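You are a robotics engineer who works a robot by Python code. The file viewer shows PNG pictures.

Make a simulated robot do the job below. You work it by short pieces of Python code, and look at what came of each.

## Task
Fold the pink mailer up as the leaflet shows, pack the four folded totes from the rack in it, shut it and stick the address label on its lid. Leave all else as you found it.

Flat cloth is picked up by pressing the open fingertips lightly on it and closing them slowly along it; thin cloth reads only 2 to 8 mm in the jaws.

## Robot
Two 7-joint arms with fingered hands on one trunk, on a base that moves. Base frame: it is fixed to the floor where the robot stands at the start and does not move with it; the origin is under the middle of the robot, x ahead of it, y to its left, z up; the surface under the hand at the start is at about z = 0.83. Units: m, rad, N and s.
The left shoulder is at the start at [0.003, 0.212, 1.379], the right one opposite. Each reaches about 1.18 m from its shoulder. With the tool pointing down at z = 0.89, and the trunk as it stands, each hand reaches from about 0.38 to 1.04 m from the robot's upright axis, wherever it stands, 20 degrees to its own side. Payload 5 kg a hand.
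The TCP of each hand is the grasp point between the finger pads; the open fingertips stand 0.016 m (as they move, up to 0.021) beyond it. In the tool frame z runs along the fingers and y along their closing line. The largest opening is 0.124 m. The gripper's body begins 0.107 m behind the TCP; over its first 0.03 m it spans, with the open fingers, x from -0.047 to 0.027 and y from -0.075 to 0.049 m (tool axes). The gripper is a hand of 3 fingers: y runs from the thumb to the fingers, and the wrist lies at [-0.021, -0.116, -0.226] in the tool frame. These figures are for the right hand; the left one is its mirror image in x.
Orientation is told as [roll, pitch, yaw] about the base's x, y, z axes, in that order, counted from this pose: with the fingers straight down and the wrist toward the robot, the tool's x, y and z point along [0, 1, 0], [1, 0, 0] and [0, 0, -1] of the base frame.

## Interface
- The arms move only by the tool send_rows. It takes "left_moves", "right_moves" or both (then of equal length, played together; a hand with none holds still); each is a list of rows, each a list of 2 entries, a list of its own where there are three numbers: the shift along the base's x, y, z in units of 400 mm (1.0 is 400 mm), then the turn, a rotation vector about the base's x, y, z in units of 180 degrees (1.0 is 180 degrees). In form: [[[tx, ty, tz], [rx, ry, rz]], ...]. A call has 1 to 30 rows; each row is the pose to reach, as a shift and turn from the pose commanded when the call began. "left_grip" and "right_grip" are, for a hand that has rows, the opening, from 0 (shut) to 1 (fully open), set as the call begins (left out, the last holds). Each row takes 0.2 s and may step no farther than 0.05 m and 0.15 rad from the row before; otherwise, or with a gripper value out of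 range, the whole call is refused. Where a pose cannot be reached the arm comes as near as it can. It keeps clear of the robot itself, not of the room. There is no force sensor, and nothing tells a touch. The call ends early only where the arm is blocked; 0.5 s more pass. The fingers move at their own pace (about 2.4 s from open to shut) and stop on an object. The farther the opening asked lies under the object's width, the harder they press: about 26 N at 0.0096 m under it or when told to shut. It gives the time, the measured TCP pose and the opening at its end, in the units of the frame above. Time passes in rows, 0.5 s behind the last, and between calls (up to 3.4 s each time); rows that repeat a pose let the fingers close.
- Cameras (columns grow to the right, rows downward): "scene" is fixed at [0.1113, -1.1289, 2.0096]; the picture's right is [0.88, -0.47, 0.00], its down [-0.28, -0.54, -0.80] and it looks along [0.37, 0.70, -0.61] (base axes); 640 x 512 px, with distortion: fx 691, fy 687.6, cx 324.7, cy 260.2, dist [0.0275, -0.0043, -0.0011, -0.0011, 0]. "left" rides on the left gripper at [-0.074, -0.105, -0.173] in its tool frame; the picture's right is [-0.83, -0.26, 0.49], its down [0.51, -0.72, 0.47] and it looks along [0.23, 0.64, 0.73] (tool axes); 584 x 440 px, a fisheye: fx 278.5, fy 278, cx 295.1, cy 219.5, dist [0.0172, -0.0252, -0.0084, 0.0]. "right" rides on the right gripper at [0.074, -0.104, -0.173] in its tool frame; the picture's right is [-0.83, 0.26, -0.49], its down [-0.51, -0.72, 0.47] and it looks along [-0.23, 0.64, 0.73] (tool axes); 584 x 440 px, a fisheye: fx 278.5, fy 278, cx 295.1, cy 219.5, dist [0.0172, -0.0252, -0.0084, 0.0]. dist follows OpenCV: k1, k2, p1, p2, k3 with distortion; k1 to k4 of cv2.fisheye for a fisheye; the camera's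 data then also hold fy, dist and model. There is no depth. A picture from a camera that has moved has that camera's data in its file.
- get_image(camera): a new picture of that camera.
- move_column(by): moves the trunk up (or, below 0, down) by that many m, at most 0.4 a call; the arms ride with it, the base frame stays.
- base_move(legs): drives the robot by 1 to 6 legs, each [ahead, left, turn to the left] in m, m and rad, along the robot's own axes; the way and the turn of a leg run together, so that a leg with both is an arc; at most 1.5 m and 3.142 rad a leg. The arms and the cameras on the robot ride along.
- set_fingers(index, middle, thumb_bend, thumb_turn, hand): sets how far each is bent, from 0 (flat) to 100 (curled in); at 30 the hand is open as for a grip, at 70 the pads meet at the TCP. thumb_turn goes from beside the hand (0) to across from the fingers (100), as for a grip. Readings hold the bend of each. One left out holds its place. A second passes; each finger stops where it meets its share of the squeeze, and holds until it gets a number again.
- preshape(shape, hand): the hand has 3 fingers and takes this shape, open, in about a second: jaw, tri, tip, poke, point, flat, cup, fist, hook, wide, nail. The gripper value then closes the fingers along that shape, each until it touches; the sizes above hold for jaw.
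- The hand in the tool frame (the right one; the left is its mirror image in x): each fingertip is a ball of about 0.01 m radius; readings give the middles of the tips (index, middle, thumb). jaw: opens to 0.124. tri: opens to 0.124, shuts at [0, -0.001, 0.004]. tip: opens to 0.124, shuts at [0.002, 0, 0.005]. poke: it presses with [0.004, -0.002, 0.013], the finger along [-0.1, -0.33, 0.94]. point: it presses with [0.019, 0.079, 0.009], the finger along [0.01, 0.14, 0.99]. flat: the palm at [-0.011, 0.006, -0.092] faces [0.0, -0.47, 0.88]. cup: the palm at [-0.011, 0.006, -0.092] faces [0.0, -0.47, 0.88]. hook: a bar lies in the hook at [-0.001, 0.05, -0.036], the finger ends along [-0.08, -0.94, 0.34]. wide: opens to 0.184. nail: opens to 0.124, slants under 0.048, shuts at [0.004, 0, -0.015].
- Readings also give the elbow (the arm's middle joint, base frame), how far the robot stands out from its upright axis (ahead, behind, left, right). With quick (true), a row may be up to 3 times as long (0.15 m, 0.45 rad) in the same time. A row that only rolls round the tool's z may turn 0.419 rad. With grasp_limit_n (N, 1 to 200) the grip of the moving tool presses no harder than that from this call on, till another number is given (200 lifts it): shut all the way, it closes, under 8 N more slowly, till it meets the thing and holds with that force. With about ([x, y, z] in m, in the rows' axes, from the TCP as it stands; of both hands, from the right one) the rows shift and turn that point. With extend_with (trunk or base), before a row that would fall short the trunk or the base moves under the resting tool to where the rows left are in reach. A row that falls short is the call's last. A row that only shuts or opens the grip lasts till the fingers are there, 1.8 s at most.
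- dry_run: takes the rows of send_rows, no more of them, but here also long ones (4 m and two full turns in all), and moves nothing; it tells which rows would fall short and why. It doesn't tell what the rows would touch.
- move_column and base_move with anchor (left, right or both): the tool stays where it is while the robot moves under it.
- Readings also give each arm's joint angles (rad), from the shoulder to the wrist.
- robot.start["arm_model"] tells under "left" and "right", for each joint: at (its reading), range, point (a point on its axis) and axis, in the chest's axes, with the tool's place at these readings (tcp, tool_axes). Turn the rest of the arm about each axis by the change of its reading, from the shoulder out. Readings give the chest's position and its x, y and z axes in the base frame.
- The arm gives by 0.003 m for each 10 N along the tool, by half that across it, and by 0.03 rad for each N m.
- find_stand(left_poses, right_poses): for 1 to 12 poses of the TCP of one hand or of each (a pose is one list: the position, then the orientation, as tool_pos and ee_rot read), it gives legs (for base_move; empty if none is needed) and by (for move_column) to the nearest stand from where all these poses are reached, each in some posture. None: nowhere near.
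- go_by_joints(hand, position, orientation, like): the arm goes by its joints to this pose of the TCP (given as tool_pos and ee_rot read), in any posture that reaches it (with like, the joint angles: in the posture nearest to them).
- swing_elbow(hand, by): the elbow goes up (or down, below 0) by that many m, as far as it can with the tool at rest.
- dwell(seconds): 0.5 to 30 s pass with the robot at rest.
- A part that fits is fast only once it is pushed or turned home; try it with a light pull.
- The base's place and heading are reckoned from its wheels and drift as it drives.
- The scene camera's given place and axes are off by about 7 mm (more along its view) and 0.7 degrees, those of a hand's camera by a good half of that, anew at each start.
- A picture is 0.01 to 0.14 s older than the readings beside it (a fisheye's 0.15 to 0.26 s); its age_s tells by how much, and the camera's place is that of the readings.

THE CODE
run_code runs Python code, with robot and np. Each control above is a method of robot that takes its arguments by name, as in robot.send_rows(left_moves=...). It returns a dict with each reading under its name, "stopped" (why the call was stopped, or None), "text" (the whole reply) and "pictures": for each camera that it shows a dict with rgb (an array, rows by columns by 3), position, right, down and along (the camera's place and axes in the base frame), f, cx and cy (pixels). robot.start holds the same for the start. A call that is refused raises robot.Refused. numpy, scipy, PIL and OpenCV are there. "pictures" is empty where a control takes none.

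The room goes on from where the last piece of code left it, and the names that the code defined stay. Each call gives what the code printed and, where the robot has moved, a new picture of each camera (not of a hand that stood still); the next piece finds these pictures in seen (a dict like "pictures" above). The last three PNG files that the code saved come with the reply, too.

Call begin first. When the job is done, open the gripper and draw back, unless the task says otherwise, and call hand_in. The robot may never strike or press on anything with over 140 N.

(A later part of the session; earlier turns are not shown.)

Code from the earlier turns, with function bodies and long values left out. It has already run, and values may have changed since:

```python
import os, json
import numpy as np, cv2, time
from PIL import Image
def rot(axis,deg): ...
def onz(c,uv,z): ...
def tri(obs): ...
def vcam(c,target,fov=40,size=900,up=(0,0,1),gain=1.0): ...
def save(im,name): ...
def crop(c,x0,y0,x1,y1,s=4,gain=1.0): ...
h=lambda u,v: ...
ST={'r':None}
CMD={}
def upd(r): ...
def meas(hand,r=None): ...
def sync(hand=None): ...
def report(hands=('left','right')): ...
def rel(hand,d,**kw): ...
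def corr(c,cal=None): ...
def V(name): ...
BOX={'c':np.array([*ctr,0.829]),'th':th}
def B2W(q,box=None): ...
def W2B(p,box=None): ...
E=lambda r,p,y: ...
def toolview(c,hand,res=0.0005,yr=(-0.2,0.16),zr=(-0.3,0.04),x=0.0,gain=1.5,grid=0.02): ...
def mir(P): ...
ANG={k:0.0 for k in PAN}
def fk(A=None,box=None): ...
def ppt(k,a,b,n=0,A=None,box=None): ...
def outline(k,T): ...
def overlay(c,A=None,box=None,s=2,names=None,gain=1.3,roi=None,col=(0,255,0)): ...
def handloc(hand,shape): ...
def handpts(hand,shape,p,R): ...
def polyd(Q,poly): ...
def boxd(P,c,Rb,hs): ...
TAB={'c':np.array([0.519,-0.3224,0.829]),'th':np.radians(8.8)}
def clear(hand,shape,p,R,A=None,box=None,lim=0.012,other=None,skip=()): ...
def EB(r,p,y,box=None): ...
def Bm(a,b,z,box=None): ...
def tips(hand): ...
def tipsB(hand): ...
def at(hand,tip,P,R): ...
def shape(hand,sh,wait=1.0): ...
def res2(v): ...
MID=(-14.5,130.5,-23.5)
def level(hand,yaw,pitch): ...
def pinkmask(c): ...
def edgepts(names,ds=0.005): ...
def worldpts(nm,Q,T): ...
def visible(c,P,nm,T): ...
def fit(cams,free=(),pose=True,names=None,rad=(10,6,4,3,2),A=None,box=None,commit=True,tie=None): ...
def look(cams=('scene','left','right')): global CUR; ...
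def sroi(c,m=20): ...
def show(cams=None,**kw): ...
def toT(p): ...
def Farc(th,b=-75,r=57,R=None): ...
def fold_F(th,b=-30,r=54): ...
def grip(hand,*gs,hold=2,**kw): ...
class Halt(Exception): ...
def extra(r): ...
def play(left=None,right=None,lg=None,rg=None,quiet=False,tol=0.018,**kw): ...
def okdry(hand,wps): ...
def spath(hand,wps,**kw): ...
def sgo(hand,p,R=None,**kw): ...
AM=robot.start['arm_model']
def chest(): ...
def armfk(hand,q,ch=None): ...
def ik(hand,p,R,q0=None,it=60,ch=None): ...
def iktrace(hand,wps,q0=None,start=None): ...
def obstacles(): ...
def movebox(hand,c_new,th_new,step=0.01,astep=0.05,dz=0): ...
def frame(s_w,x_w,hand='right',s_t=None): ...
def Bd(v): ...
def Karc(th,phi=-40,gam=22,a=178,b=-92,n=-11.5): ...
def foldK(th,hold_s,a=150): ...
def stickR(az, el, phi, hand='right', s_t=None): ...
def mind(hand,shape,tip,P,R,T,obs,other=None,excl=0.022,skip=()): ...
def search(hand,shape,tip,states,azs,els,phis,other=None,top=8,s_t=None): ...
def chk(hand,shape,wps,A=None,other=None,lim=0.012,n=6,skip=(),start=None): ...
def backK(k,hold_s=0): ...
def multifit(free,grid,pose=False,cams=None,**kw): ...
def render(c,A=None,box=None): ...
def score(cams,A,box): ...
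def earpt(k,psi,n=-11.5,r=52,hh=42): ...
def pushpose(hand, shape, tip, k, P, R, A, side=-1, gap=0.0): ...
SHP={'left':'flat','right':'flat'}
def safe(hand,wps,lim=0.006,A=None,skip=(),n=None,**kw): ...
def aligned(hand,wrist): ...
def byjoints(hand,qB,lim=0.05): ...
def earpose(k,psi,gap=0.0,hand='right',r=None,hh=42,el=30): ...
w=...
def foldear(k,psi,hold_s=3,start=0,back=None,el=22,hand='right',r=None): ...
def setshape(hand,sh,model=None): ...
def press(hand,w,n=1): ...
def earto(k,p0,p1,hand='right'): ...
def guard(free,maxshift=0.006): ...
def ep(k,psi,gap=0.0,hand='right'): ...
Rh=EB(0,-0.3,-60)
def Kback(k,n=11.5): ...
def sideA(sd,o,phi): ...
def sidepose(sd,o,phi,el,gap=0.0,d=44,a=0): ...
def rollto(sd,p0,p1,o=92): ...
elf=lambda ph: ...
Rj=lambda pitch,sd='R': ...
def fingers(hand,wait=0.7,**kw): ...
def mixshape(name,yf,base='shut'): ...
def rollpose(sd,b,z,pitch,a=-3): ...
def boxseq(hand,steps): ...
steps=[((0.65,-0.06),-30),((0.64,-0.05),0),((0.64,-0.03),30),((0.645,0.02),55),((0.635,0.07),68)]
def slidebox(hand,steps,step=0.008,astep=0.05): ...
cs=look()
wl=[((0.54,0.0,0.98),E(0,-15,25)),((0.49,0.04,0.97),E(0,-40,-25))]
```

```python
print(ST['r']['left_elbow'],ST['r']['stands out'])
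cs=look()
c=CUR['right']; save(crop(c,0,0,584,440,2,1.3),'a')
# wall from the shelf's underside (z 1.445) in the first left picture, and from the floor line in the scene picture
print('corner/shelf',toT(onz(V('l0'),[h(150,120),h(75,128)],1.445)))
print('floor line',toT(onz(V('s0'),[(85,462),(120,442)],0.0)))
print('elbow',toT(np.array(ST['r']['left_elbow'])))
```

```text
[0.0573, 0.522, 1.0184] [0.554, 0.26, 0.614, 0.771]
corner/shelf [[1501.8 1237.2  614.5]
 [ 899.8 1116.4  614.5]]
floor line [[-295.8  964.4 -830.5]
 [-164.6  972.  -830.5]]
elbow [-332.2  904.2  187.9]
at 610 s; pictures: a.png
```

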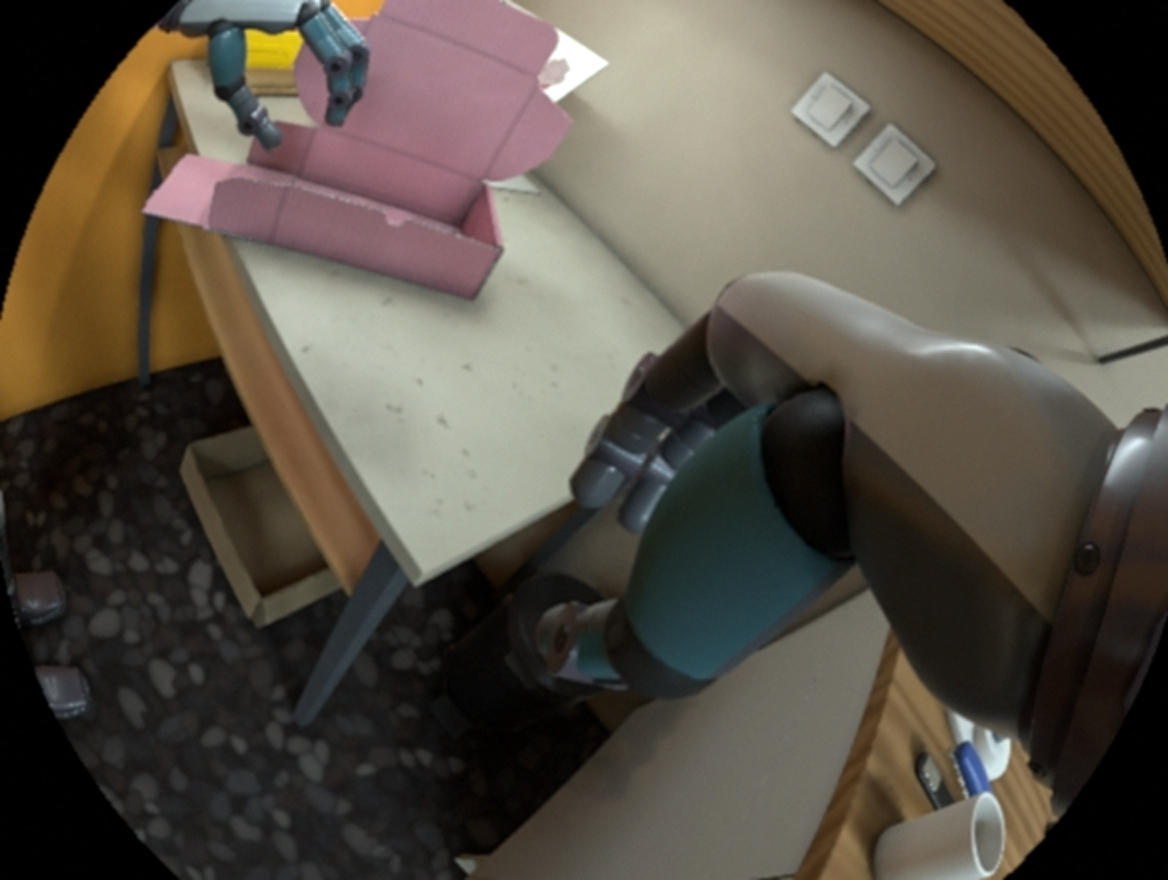

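```python
r=upd(robot.swing_elbow(hand='left',by=-0.06)); print(r['left_elbow'],r['stands out'],extra(r),r['stopped']); sync('left')
c=V('x'); save(crop(c,330,0,584,260,4,1.5),'a')
for z in (0,0.1,0.3): print(z,onz(c,[(457,100),(560,165)],z).round(2))
print(onz(c,[(433,8)],0.6).round(2),onz(c,[(385,35)],0).round(2))
print(ST['r']['right_joint angles'],ST['r']['right_elbow'])
iktrace('right',[((0.5,-0.42,1.03),E(0,0,-30)),((0.48,-0.45,1.03),E(0,0,-80))])
```

```text
[-0.0209, 0.4457, 0.9567] [0.554, 0.26, 0.537, 0.771] [] None
0 [[-0.25 -1.01  0.  ]
 [-0.34 -0.34  0.  ]]
0.1 [[-0.17 -0.91  0.1 ]
 [-0.25 -0.31  0.1 ]]
0.3 [[-0.01 -0.71  0.3 ]
 [-0.08 -0.24  0.3 ]]
[[-0.17 -0.92  0.6 ]] [[-0.51 -2.16  0.  ]]
[1.679, 1.658, -1.927, 2.143, 1.658, -0.457, -0.386] [-0.001, -0.6908, 1.3651]
  q [ 1.74  1.47 -1.94  2.31  0.68 -1.27  1.58] err 0.000 margin 0.19 elbow [ 0.09 -0.68  1.37] wrist [ 0.39 -0.38  1.26]
  q [ 1.78  1.3  -1.98  2.24  0.93 -1.77  2.36] err 0.000 margin 0.20 elbow [ 0.16 -0.66  1.38] wrist [ 0.44 -0.34  1.26]
at 611 s; pictures: scene, a.png
```

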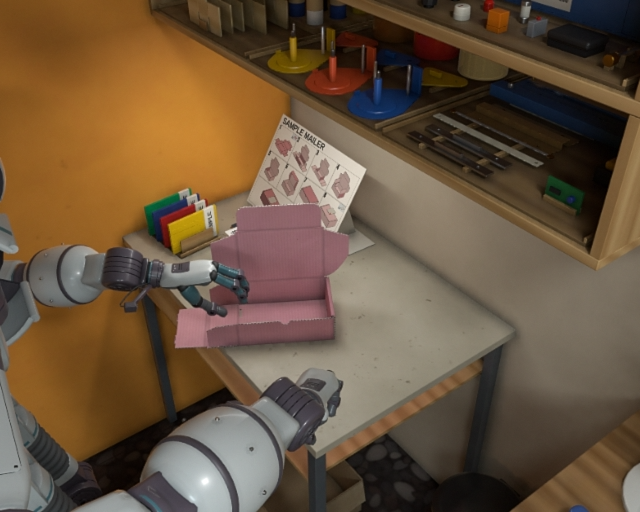

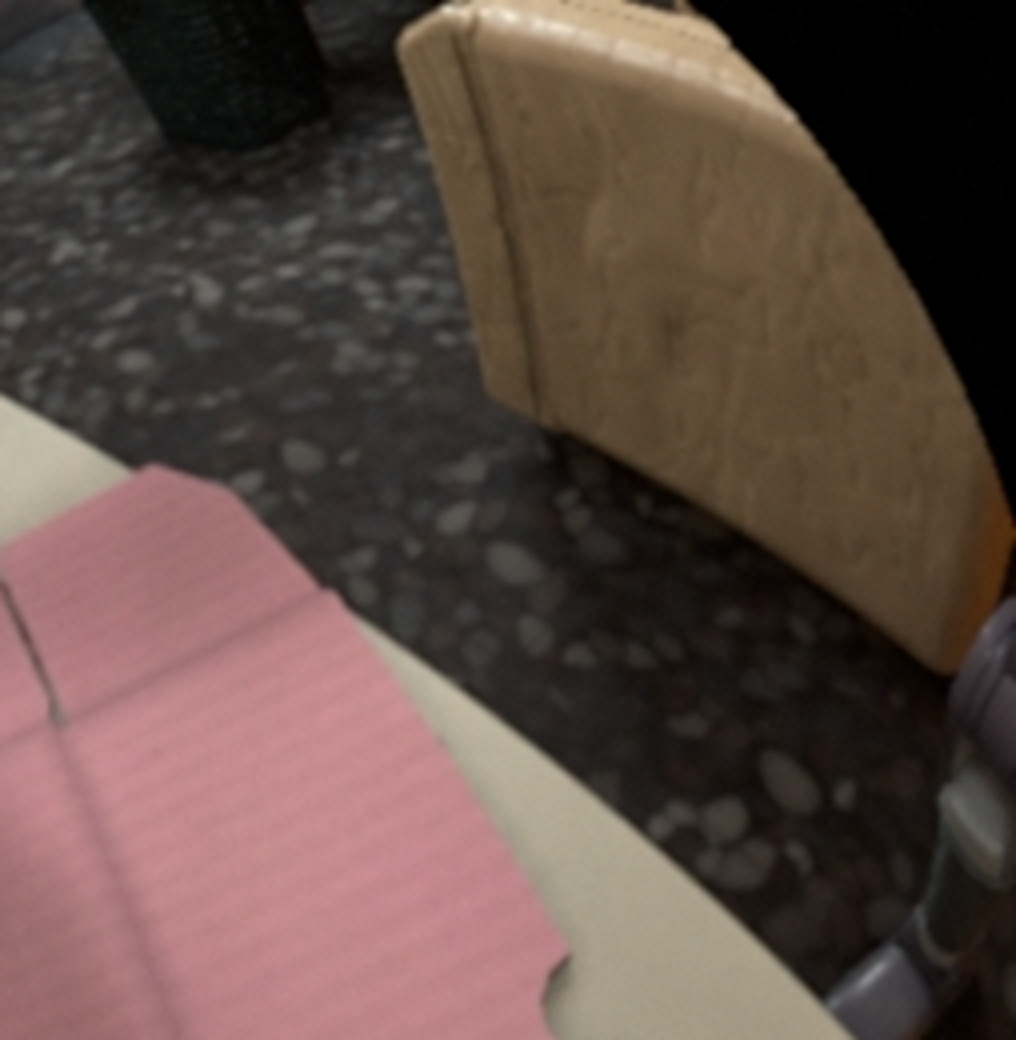

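```python
fs=sorted(os.listdir('pics')); print(len(fs),fs[:6],fs[-6:])
im=Image.open('pics/'+[f for f in fs if f.endswith('png')][-3]); print(im.info)
```

```text
838 ['000_left.json', '000_left.png', '000_right.json', '000_right.png', '000_scene.json', '000_scene.png'] ['652_left.json', '652_left.png', '652_right.json', '652_right.png', '652_scene.json', '652_scene.png']
{}
at 611 s; pictures: none, as the robot has not moved
```

```python
print(open('pics/652_left.json').read()[:600])
def loadpic(n,cam):
    d=json.load(open(f'pics/{n}_{cam}.json')); d={k:(np.array(v) if isinstance(v,list) else v) for k,v in d.items()}
    d['rgb']=np.array(Image.open(f'pics/{n}_{cam}.png').convert('RGB')); d['cam']=cam; return d
last=None; sel=[]
for f in fs:
    if f.endswith('_left.json'):
        d=json.load(open('pics/'+f)); 
        if 'along' not in d: continue
        az=np.degrees(np.arctan2(d['along'][1],d['along'][0]))
        if az<-45 and (last is None or np.linalg.norm(np.array(d['position'])-last)>0.03): sel.append(f[:3]); last=np.array(d['position']); print(f,np.round(d['position'],2),round(az))
```

```text
{"position": [0.2872, 0.0433, 1.04], "right": [-0.2279, -0.8091, -0.5417], "down": [-0.0431, 0.5641, -0.8246], "along": [0.9727, -0.1646, -0.1634], "f": 278.5, "cx": 295.1, "cy": 219.5, "fy": 278.0, "dist": [0.0172, -0.0252, -0.0084, 0.0], "model": "fisheye", "age_s": 0.188}
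034_left.json [0.62 0.18 1.08] -55
159_left.json [0.63 0.05 1.02] -73
162_left.json [0.57 0.01 1.02] -73
175_left.json [0.59 0.15 0.94] -67
178_left.json [0.57 0.14 0.94] -67
182_left.json [0.54 0.12 0.94] -67
192_left.json [0.48 0.12 0.94] -67
199_left.json [0.48 0.11 1.01] -67
205_left.json [0.57 0.03 1.02] -82
216_left.json [0.56 0.25 1.15] -55
238_left.json [0.56 0.04 1.02] -83
268_left.json [0.6  0.04 1.01] -84
329_left.json [ 0.43 -0.04  1.04] -48
385_left.json [0.51 0.02 1.04] -48
416_left.json [0.49 0.07 1.23] -48
421_left.json [0.68 0.07 1.01] -102
489_left.json [0.71 0.08 1.02] -100
at 611 s; pictures: none, as the robot has not moved
```

```python
c1=corr(loadpic('216','left')); c2=corr(loadpic('489','left')); c3=corr(loadpic('238','left'))
v1=vcam(c1,(-0.2,-0.4,0.5),70,800,gain=1.5); v2=vcam(c2,(-0.2,-0.4,0.5),70,800,gain=1.5); v3=vcam(c3,(-0.2,-0.4,0.5),70,800,gain=1.5)
save(v1,'a'); save(v2,'b'); save(v3,'c')
```

```text
at 611 s; pictures: a.png, b.png, c.png
```

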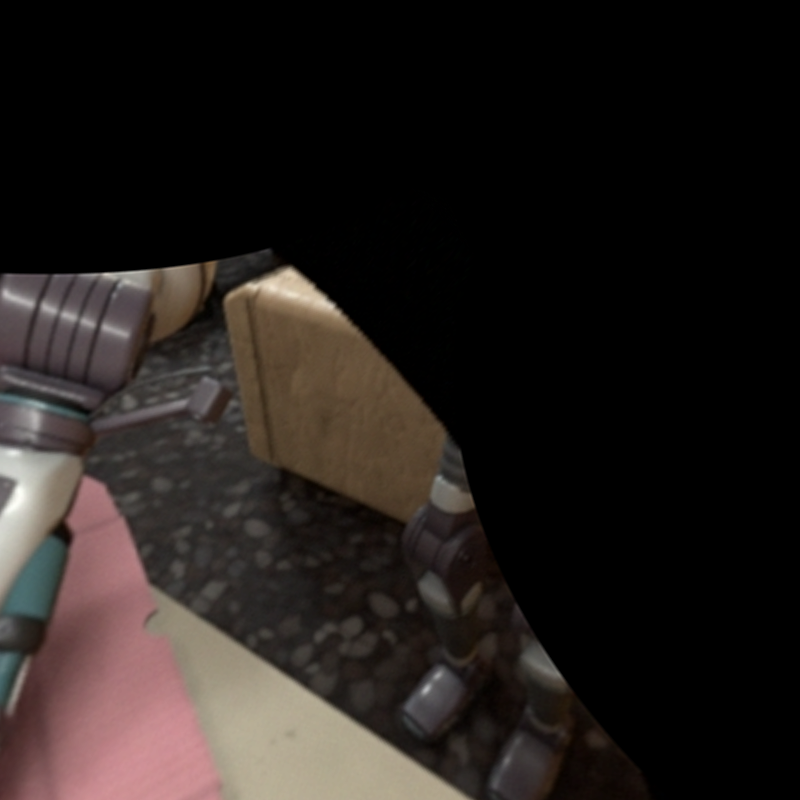

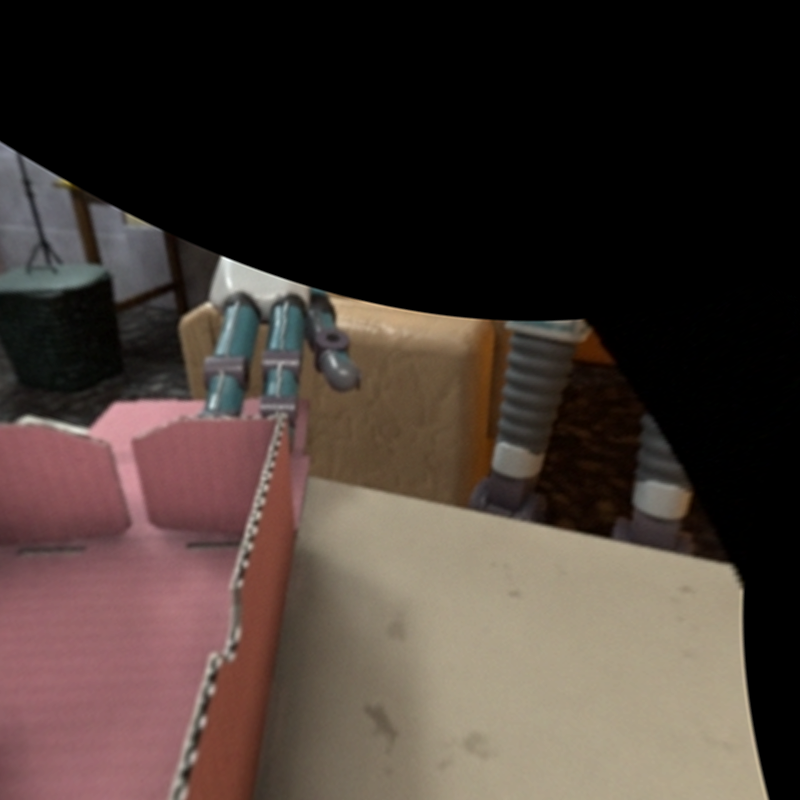

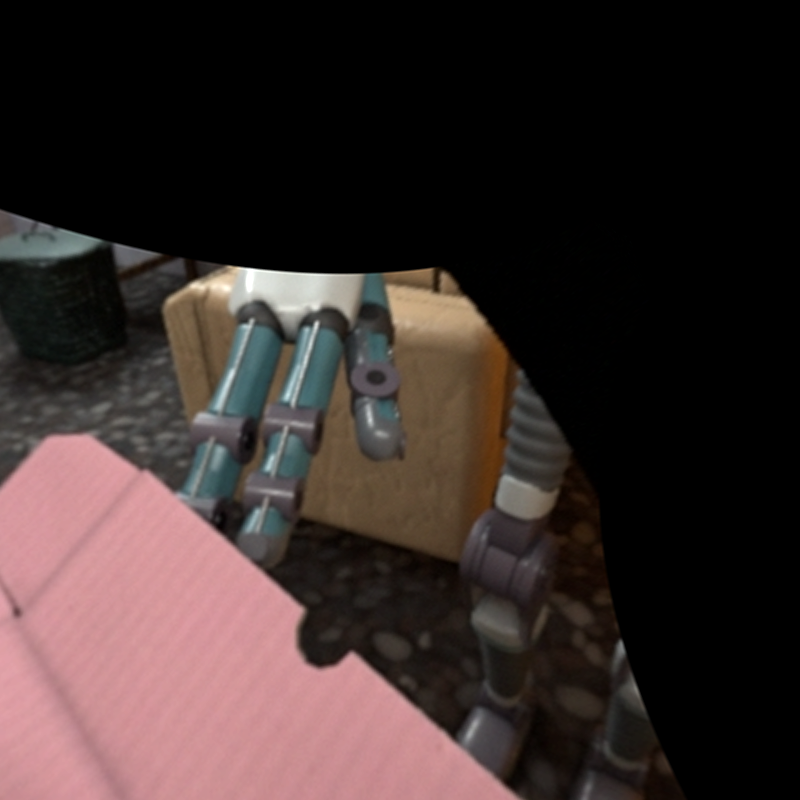

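```python
print('top front',tri([(v1,(226,298)),(v3,(165,302)),(v2,(181,318))]))
print('bottom front',tri([(v1,(252,453)),(V('x'),(452,98))]))
print('bottom back',tri([(v3,(462,562)),(V('x'),(567,168))]))
print('knee',tri([(v1,(440,548)),(v3,(505,560)),(v2,(503,505))]))
print(onz(v3,[(462,562),(300,520)],0.04))
```

```text
top front (array([-0.16672119, -0.9449896 ,  0.59250852]), [[-1.0, -1.0], [0.1, -0.9], [1.1, 1.9]])
bottom front (array([-0.18055934, -0.97299503,  0.07370531]), [[0.0, 0.4], [-0.0, -0.2]])
bottom back (array([-0.05685507, -0.20164618,  0.33383146]), [[-0.0, -1.5], [-0.1, 0.7]])
knee (array([ 0.08709763, -0.08724014,  0.52978247]), [[-4.5, -6.8], [4.0, -2.1], [2.7, 8.1]])
[[-0.31504837 -0.3035507   0.04      ]
 [-0.23819217 -0.70996696  0.04      ]]
at 611 s; pictures: none, as the robot has not moved
```

```python
cs=look(); fit(cs,free=['K','F','lid'],rad=(6,4,3,2))
for k in CUR: fit([CUR[k]],commit=False,rad=(4,3,2))
before={k:v for k,v in CUR.items()}
r=upd(robot.base_move(legs=[[0.02,-0.19,0.0]])); print(extra(r),r['stopped'],r['robot x, y, heading'],r['stands out'],r['chest position']); sync(); report()
cs=look()
for k in CUR: fit([CUR[k]],commit=False,rad=(12,8,5,3,2))
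show()
```

```text
fit: c [0.6366 0.0689 0.8305] th 67.02 {'K': 86.4, 'F': 86.2, 'lid': -0.2} n 2548 med px 0.47 shift [ 0.8 -0.9  0.3]
fit: c [0.6363 0.0689 0.8305] th 67.00 {} n 1070 med px 0.26 shift [-0.2 -0.  -0. ]
fit: c [0.6403 0.0672 0.8305] th 66.74 {} n 560 med px 0.46 shift [ 3.7 -1.7 -0.3]
fit: c [0.6366 0.0715 0.8305] th 66.78 {} n 937 med px 0.41 shift [ 0.   2.6 -0.2]
[] None [0.0218, -0.1931, -0.002] [0.553, 0.26, 0.538, 0.769] [0.0047, -0.1915, 1.3807]
left pos [ 0.511  -0.1603  0.972 ] rpy [ -0.6 -39.2 -23. ] err mm [0. 0. 0.] deg [0. 0. 0.] gap 0.0436 bend [56.0, 56.0, 56.0, 100.0]
right pos [ 0.4996 -0.5944  1.0212] rpy [ -0.1 -10.3  39.5] err mm [0. 0. 0.] deg [0. 0. 0.] gap 0.0424 bend [56.0, 56.0, 57.0, 100.0]
fit: c [0.6367 0.0684 0.8305] th 67.41 {} n 932 med px 0.09 shift [ 0.1 -0.5  0.4]
fit: c [0.6396 0.0672 0.8305] th 67.06 {} n 428 med px 0.05 shift [ 3.1 -1.7  0. ]
fit: c [0.6386 0.0717 0.8305] th 67.07 {} n 639 med px 0.06 shift [2.1 2.8 0.1]
at 614 s; pictures: scene, right, left, o_scene.png, o_left.png, o_right.png
```

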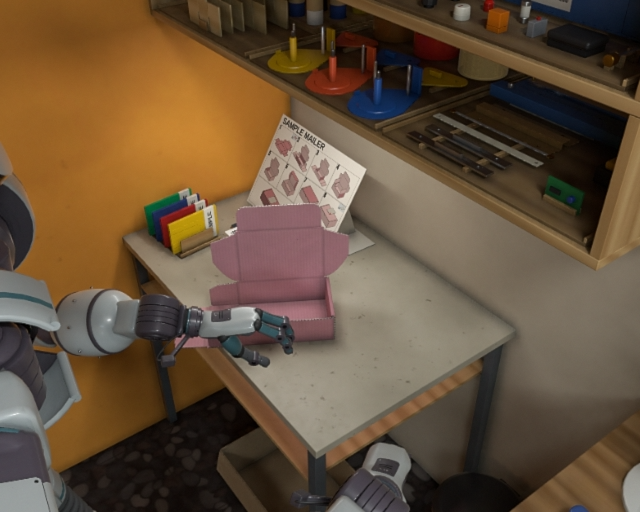

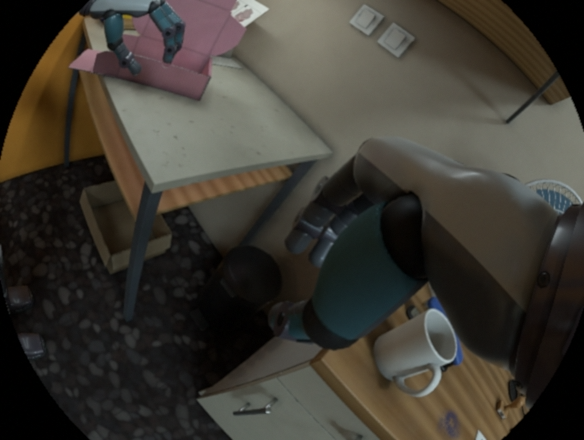

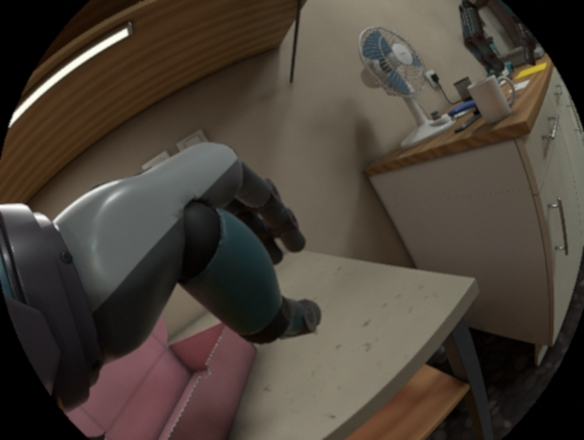

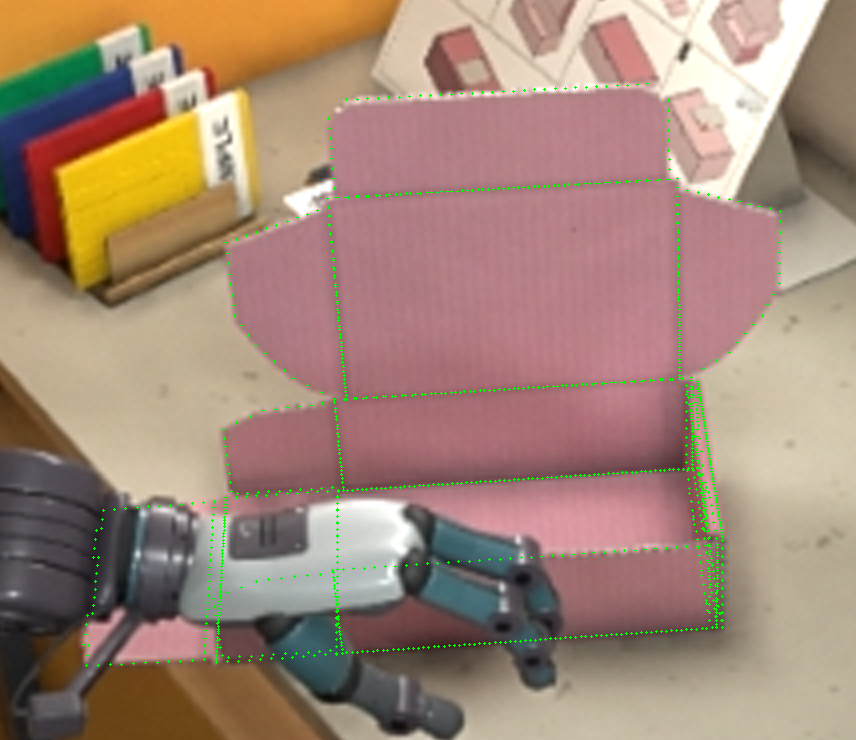

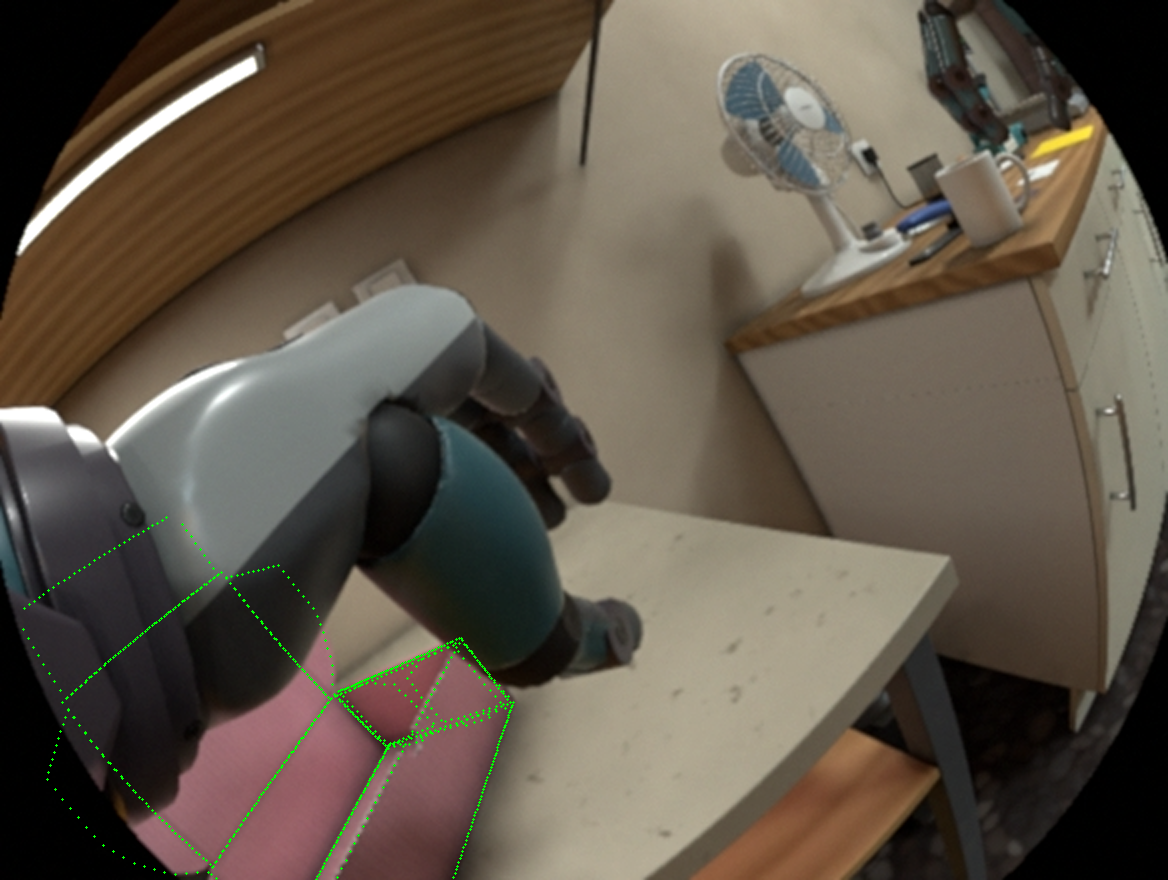

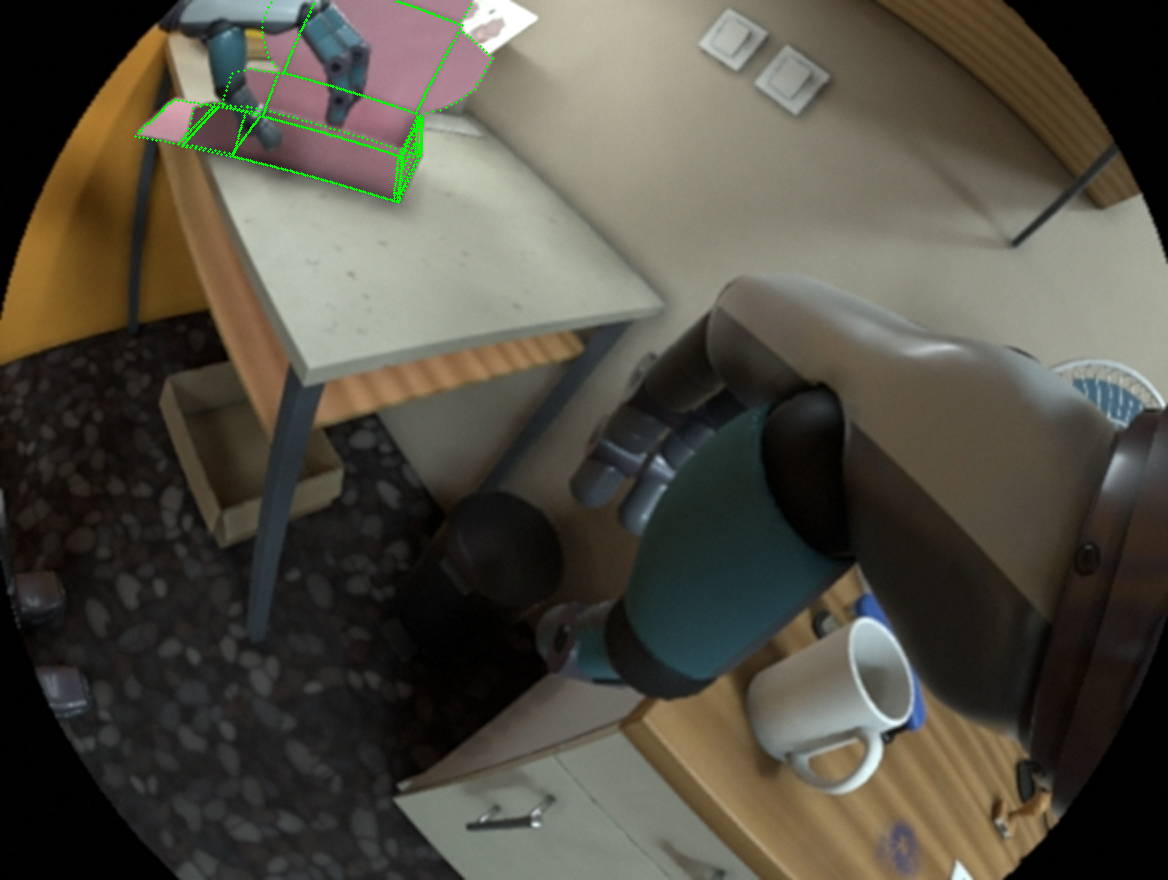

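```python
_ob1=obstacles
def obstacles():
    o=_ob1(); Rt=rot('z',8.4); o['owall']=(B2W([0,1.08,0.2],TAB),Rt,np.array([1.5,0.1,1.])); o['mug']=(np.array([0.63,-0.76,0.95]),Rt,np.array([0.08,0.07,0.07])); return o
print(clear('left','flat',*CMD['left'],lim=0.05),clear('left','jaw',*CMD['left'],lim=0.05))
setshape('left','flat')
w=[at('left',MID,Bm(-120,150,150),stickR(-95,5,0,'left')),at('left',MID,Bm(0,235,110),stickR(-105,12,0,'left'))]
iktrace('left',w); safe('left',w,lim=0.012,quiet=True); print(ST['r']['left_elbow'],ST['r']['stands out'])
safe('right',[((0.55,-0.42,1.03),E(0,-8,60))],lim=0.02,quiet=True)
grip('right',0.5,0.62); SHP['right']='j6'
Rh=EB(0,-0.3,48)
wr=[((0.62,-0.18,1.02),E(0,-5,90)),(Bm(-20,-45,135),Rh)]
iktrace('right',wr+[(Bm(-4,-45,12),Rh)]); safe('right',wr,lim=0.012,quiet=True)
cs=look(); fit(cs,free=['K','F','lid'],rad=(6,4,3,2))
safe('right',[(Bm(-8,-48,100),Rh),(Bm(-8,-48,28),Rh)],lim=0.002,quiet=True)
press('right',(Bm(-8,-48,8),Rh))
cs=look(); fit(cs,free=['K','F','lid','eFL','eKL'],rad=(6,4,3,2)); show(['right'])
```

```text
{} {}
left flat [0.0, 0.0, 32.0, 0.0] [[-0.0166, 0.1178, -0.0301], [0.0156, 0.1305, -0.0245], [-0.05, 0.0696, -0.0583]]
  q [-0.74  0.82  0.02  2.32 -0.27 -0.06  0.81] err 0.000 margin 0.12 elbow [-0.2   0.37  1.14] wrist [0.17 0.17 1.  ]
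  q [-1.03  1.01  0.39  2.07 -0.39  0.37  1.1 ] err 0.000 margin 0.12 elbow [-0.18  0.43  1.25] wrist [0.18 0.36 1.  ]
[-0.1633, 0.4439, 1.2683] [0.554, 0.276, 0.727, 0.77]
right gap 0.0744 [45.0, 45.0, 47.0, 100.0] [[0.0087, 0.0479, 0.0045], [-0.0156, 0.0478, 0.0057], [-0.0001, -0.049, 0.0026]]
  q [ 1.6   0.68 -1.76  1.76  1.93 -0.73 -0.73] err 0.000 margin 0.43 elbow [ 0.41 -0.68  1.34] wrist [ 0.64 -0.31  1.23]
  q [ 1.5   0.1  -1.69  1.13  2.06 -1.05 -1.18] err 0.000 margin 0.50 elbow [ 0.49 -0.42  1.28] wrist [ 0.74 -0.06  1.19]
  q [ 1.35 -0.01 -1.71  0.88  2.05 -1.02 -1.36] err 0.000 margin 0.39 elbow [ 0.47 -0.37  1.21] wrist [ 0.75 -0.05  1.07]
fit: c [0.6372 0.0655 0.8305] th 66.81 {'K': 86.7, 'F': 89.7, 'lid': -1.0} n 1793 med px 0.50 shift [ 0.6 -3.4 -0.2]
right pos [0.6757 0.0398 0.8495] rpy [-1.000e-01 -2.000e-01  1.149e+02] err mm [-2.4  0.6 11. ] deg [-0.1 -0.2 -0.1] gap 0.0776 bend [46.0, 46.0, 44.0, 99.0]
[[ 16.5  -5.3  14.3]
 [ 34.3 -21.7  15. ]
 [-41.8 -81.8  15. ]] [46.0, 46.0, 44.0, 99.0]
fit: c [0.6359 0.0641 0.8305] th 66.69 {'K': 86.0, 'F': 90.0, 'lid': -0.3, 'eFL': -1.2, 'eKL': -0.6} n 1820 med px 0.50 shift [-1.3 -1.4 -0.1]
at 633 s; pictures: scene, right, left, o_right.png
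```

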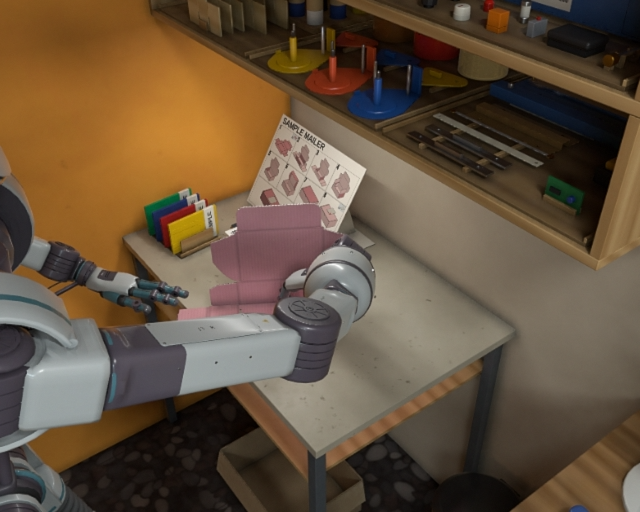

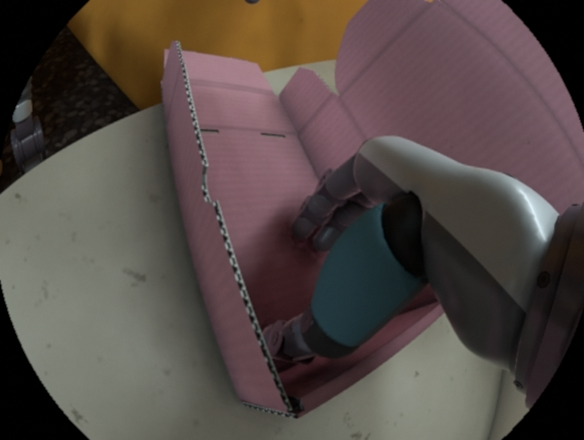

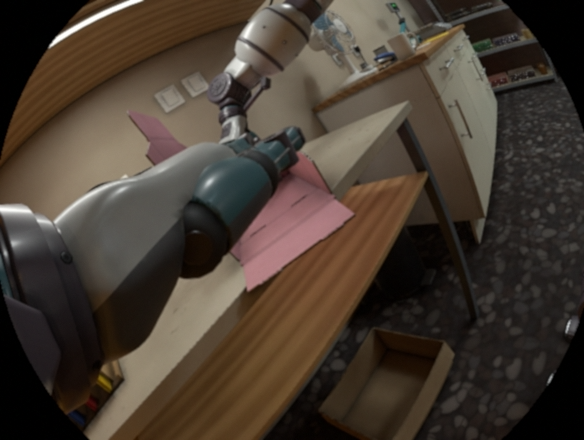

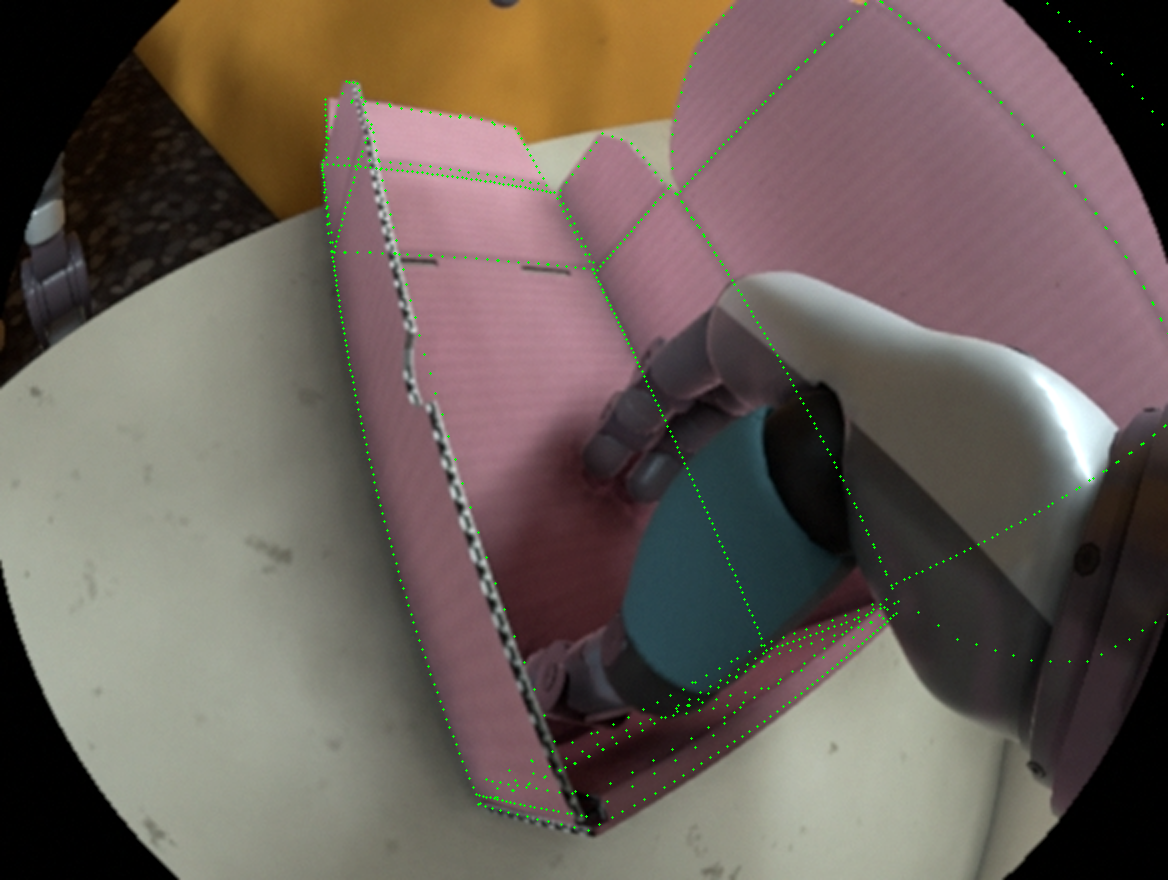

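```python
rel('right',[0,0,0.0015],quiet=True)
def wallgap():
    r=ST['r']; e=np.array(r['left_elbow']); g=0.995-(W2B(e,TAB)[1]+0.092); print('elbow',e,'wall gap %.3f'%g); return g
p0=CMD['left']; r=upd(robot.swing_elbow(hand='left',by=-0.15)); print(r['left_joint angles'],extra(r)); wallgap(); report(['left'])
k='eKL'; H='left'
def ep(k,psi,gap=0.0,hand='left'): return earpose(k,psi,gap,hand,r=float(np.interp(psi,[50,90],[58,52])),hh=25,el=28)
w=[at('left',MID,Bm(115,250,70),stickR(-115,22,0,'left')),ep(k,0,0.016)]
iktrace('left',w+[ep(k,60),ep(k,115)])
for ps in (0,50,90,115): print(clear('left','flat',*ep(k,ps),A={k:ps},other=('j6',*meas('right')),lim=0.015))
```

```text
[-0.792, 0.66, 0.473, 2.07, -1.148, 0.668, 1.712] []
elbow [-0.2436  0.326   1.1295] wall gap 0.149
left pos [0.3275 0.2112 0.857 ] rpy [  0.1 -29.  -38.3] err mm [-2.9 -1.2  0.4] deg [ 0.1 -0.  -0.2] gap 0.1191 bend [0.0, 0.0, 32.0, 0.0]
  q [-0.65  0.9   0.48  1.74 -1.07  0.93  1.64] err 0.000 margin 0.39 elbow [-0.15  0.4   1.15] wrist [0.26 0.5  1.01]
  q [-0.22  1.06  0.05  1.53 -1.12  1.04  1.59] err 0.000 margin 0.61 elbow [-0.02  0.44  1.15] wrist [0.39 0.49 0.99]
  q [-0.55  1.09  0.12  1.92 -1.34  0.52  2.05] err 0.000 margin 0.59 elbow [-0.08  0.44  1.19] wrist [0.31 0.36 1.  ]
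  q [-0.44  0.81  0.12  2.06 -2.07  0.61  2.72] err 0.000 margin 0.28 elbow [-0.12  0.37  1.08] wrist [0.31 0.27 1.  ]
{'eKL': (0.0, 'middle'), 'table': (14.5, 'middle')}
{'eKL': (0.0, 'middle')}
{'eKL': (0.0, 'middle')}
{'eKL': (0.0, 'middle')}
at 635 s; pictures: scene
```

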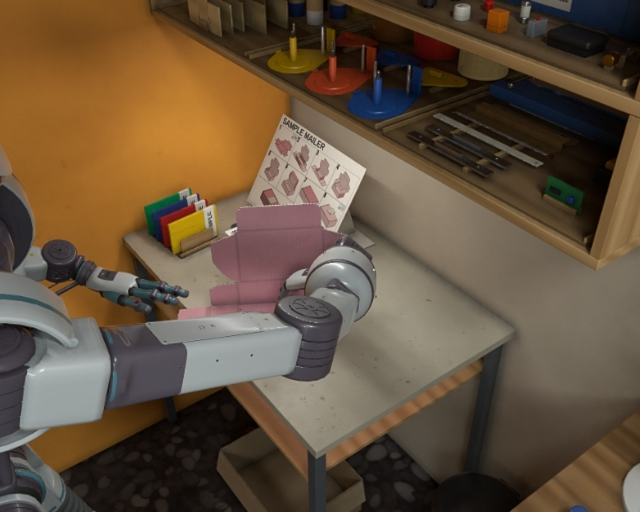

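```python
safe('left',w,lim=0.006,quiet=True); wallgap()
earto(k,0,45,H); ANG[k]=45; guard([k,'K']); wallgap()
earto(k,45,85,H); ANG[k]=88; guard([k,'K'])
earto(k,85,114,H); ANG[k]=118; guard([k,'K']); report([H]); print(ST['r']['left_joint angles'])
earto(k,112,60,H); look(); multifit([k],[(70,80,90,100)]); fit(list(CUR.values()),free=['K','lid',k,'F'],rad=(4,3,2)); save(overlay(CUR['right'],roi=(130,0,410,200),s=4),'b'); wallgap()
```

```text
elbow [-0.0184  0.438   1.1481] wall gap 0.071
fit: c [0.6362 0.0617 0.8305] th 67.49 {'eKL': 45.9, 'K': 86.0} n 1678 med px 0.53 shift [ 0.3 -2.4  0.8]
elbow [-0.0813  0.4337  1.1688] wall gap 0.066
fit: c [0.6366 0.0625 0.8305] th 67.54 {'eKL': 92.4, 'K': 86.2} n 1978 med px 0.50 shift [0.4 0.8 0.1]
fit: c [0.6359 0.0624 0.8305] th 67.56 {'eKL': 117.1, 'K': 85.8} n 1874 med px 0.51 shift [-0.7 -0.1  0. ]
left pos [0.4363 0.1709 0.8073] rpy [  0.2 -12.9 -28.7] err mm [-1.2 -0.8 -0.1] deg [ 0.3 -0.  -0.1] gap 0.1191 bend [0.0, 1.0, 32.0, 0.0]
[-0.454, 0.852, 0.093, 2.066, -2.122, 0.565, 2.801]
score 1.443 {'eKL': 79.4}
score 1.442 {'eKL': 80.7}
score 1.442 {'eKL': 80.2}
fit: c [0.6351 0.0619 0.8305] th 67.50 {'K': 85.2, 'lid': 1.2, 'eKL': 80.8, 'F': 90.3} n 1970 med px 0.49 shift [-0.8 -0.5 -0.1]
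elbow [-0.1078  0.4125  1.1439] wall gap 0.083
at 648 s; pictures: scene, left, b.png
```

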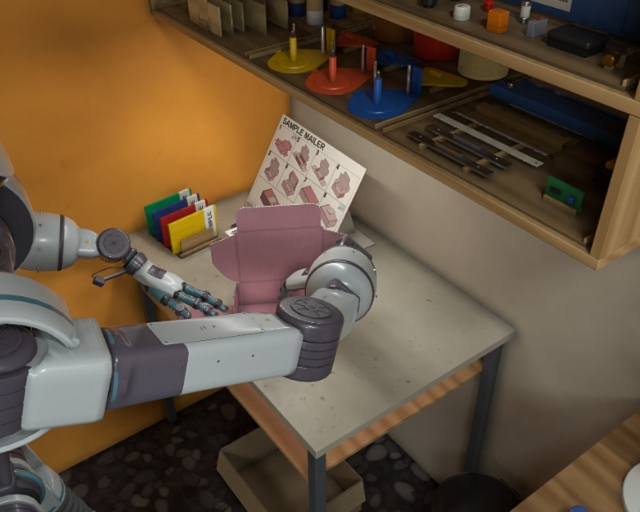

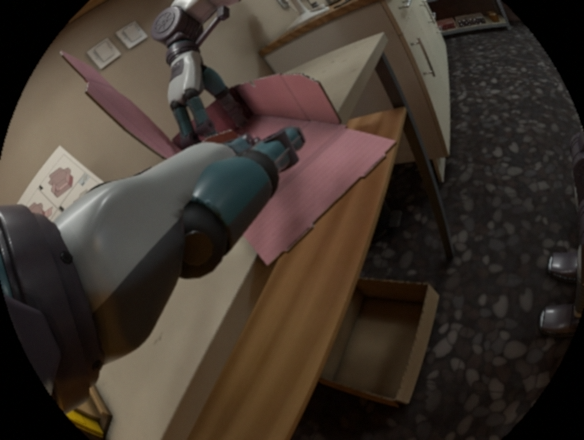

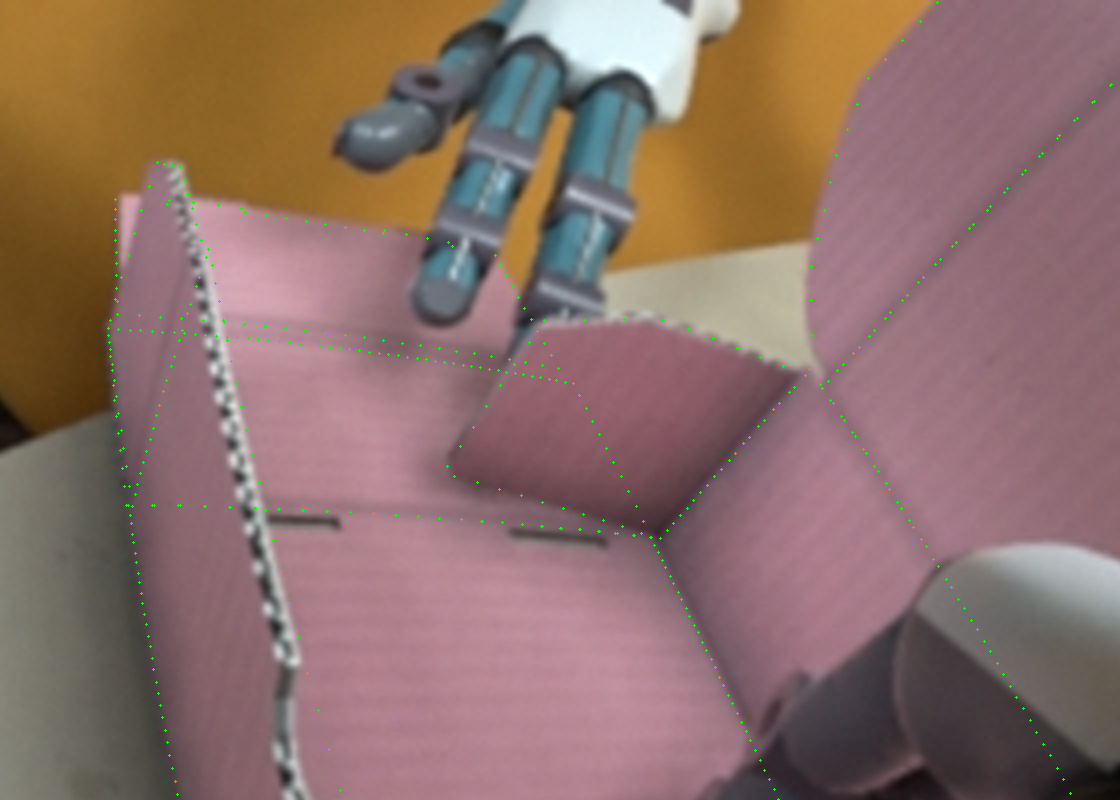

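```python
look(); show(); report(); print(BOX, {k:round(float(v),1) for k,v in ANG.items()}); wallgap()
print(ST['r']['left_joint angles'], ST['r']['right_joint angles'])
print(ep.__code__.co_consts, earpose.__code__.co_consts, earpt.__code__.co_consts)
print(AM['left']['range'])
```

```text
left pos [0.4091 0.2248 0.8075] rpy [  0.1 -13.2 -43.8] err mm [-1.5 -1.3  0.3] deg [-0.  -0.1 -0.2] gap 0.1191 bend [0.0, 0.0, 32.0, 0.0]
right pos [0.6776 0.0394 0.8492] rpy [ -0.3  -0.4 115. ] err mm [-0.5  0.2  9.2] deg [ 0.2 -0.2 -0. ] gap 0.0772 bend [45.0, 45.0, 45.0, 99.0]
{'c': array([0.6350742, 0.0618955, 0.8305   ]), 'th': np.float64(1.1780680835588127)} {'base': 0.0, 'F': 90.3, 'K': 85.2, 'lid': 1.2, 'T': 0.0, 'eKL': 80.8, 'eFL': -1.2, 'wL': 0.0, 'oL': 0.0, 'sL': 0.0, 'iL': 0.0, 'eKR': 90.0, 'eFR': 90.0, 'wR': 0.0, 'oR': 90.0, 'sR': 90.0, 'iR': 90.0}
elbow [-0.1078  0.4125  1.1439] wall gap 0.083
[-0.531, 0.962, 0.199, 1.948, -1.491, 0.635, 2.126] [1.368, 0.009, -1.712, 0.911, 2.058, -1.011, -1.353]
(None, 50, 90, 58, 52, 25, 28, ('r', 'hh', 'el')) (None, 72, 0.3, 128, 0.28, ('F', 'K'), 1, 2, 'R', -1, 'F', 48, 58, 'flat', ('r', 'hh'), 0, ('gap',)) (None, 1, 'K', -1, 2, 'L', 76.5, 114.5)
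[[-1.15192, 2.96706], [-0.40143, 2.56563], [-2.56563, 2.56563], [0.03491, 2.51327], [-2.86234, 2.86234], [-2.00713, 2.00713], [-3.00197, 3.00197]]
at 648 s; pictures: o_scene.png, o_left.png, o_right.png
```

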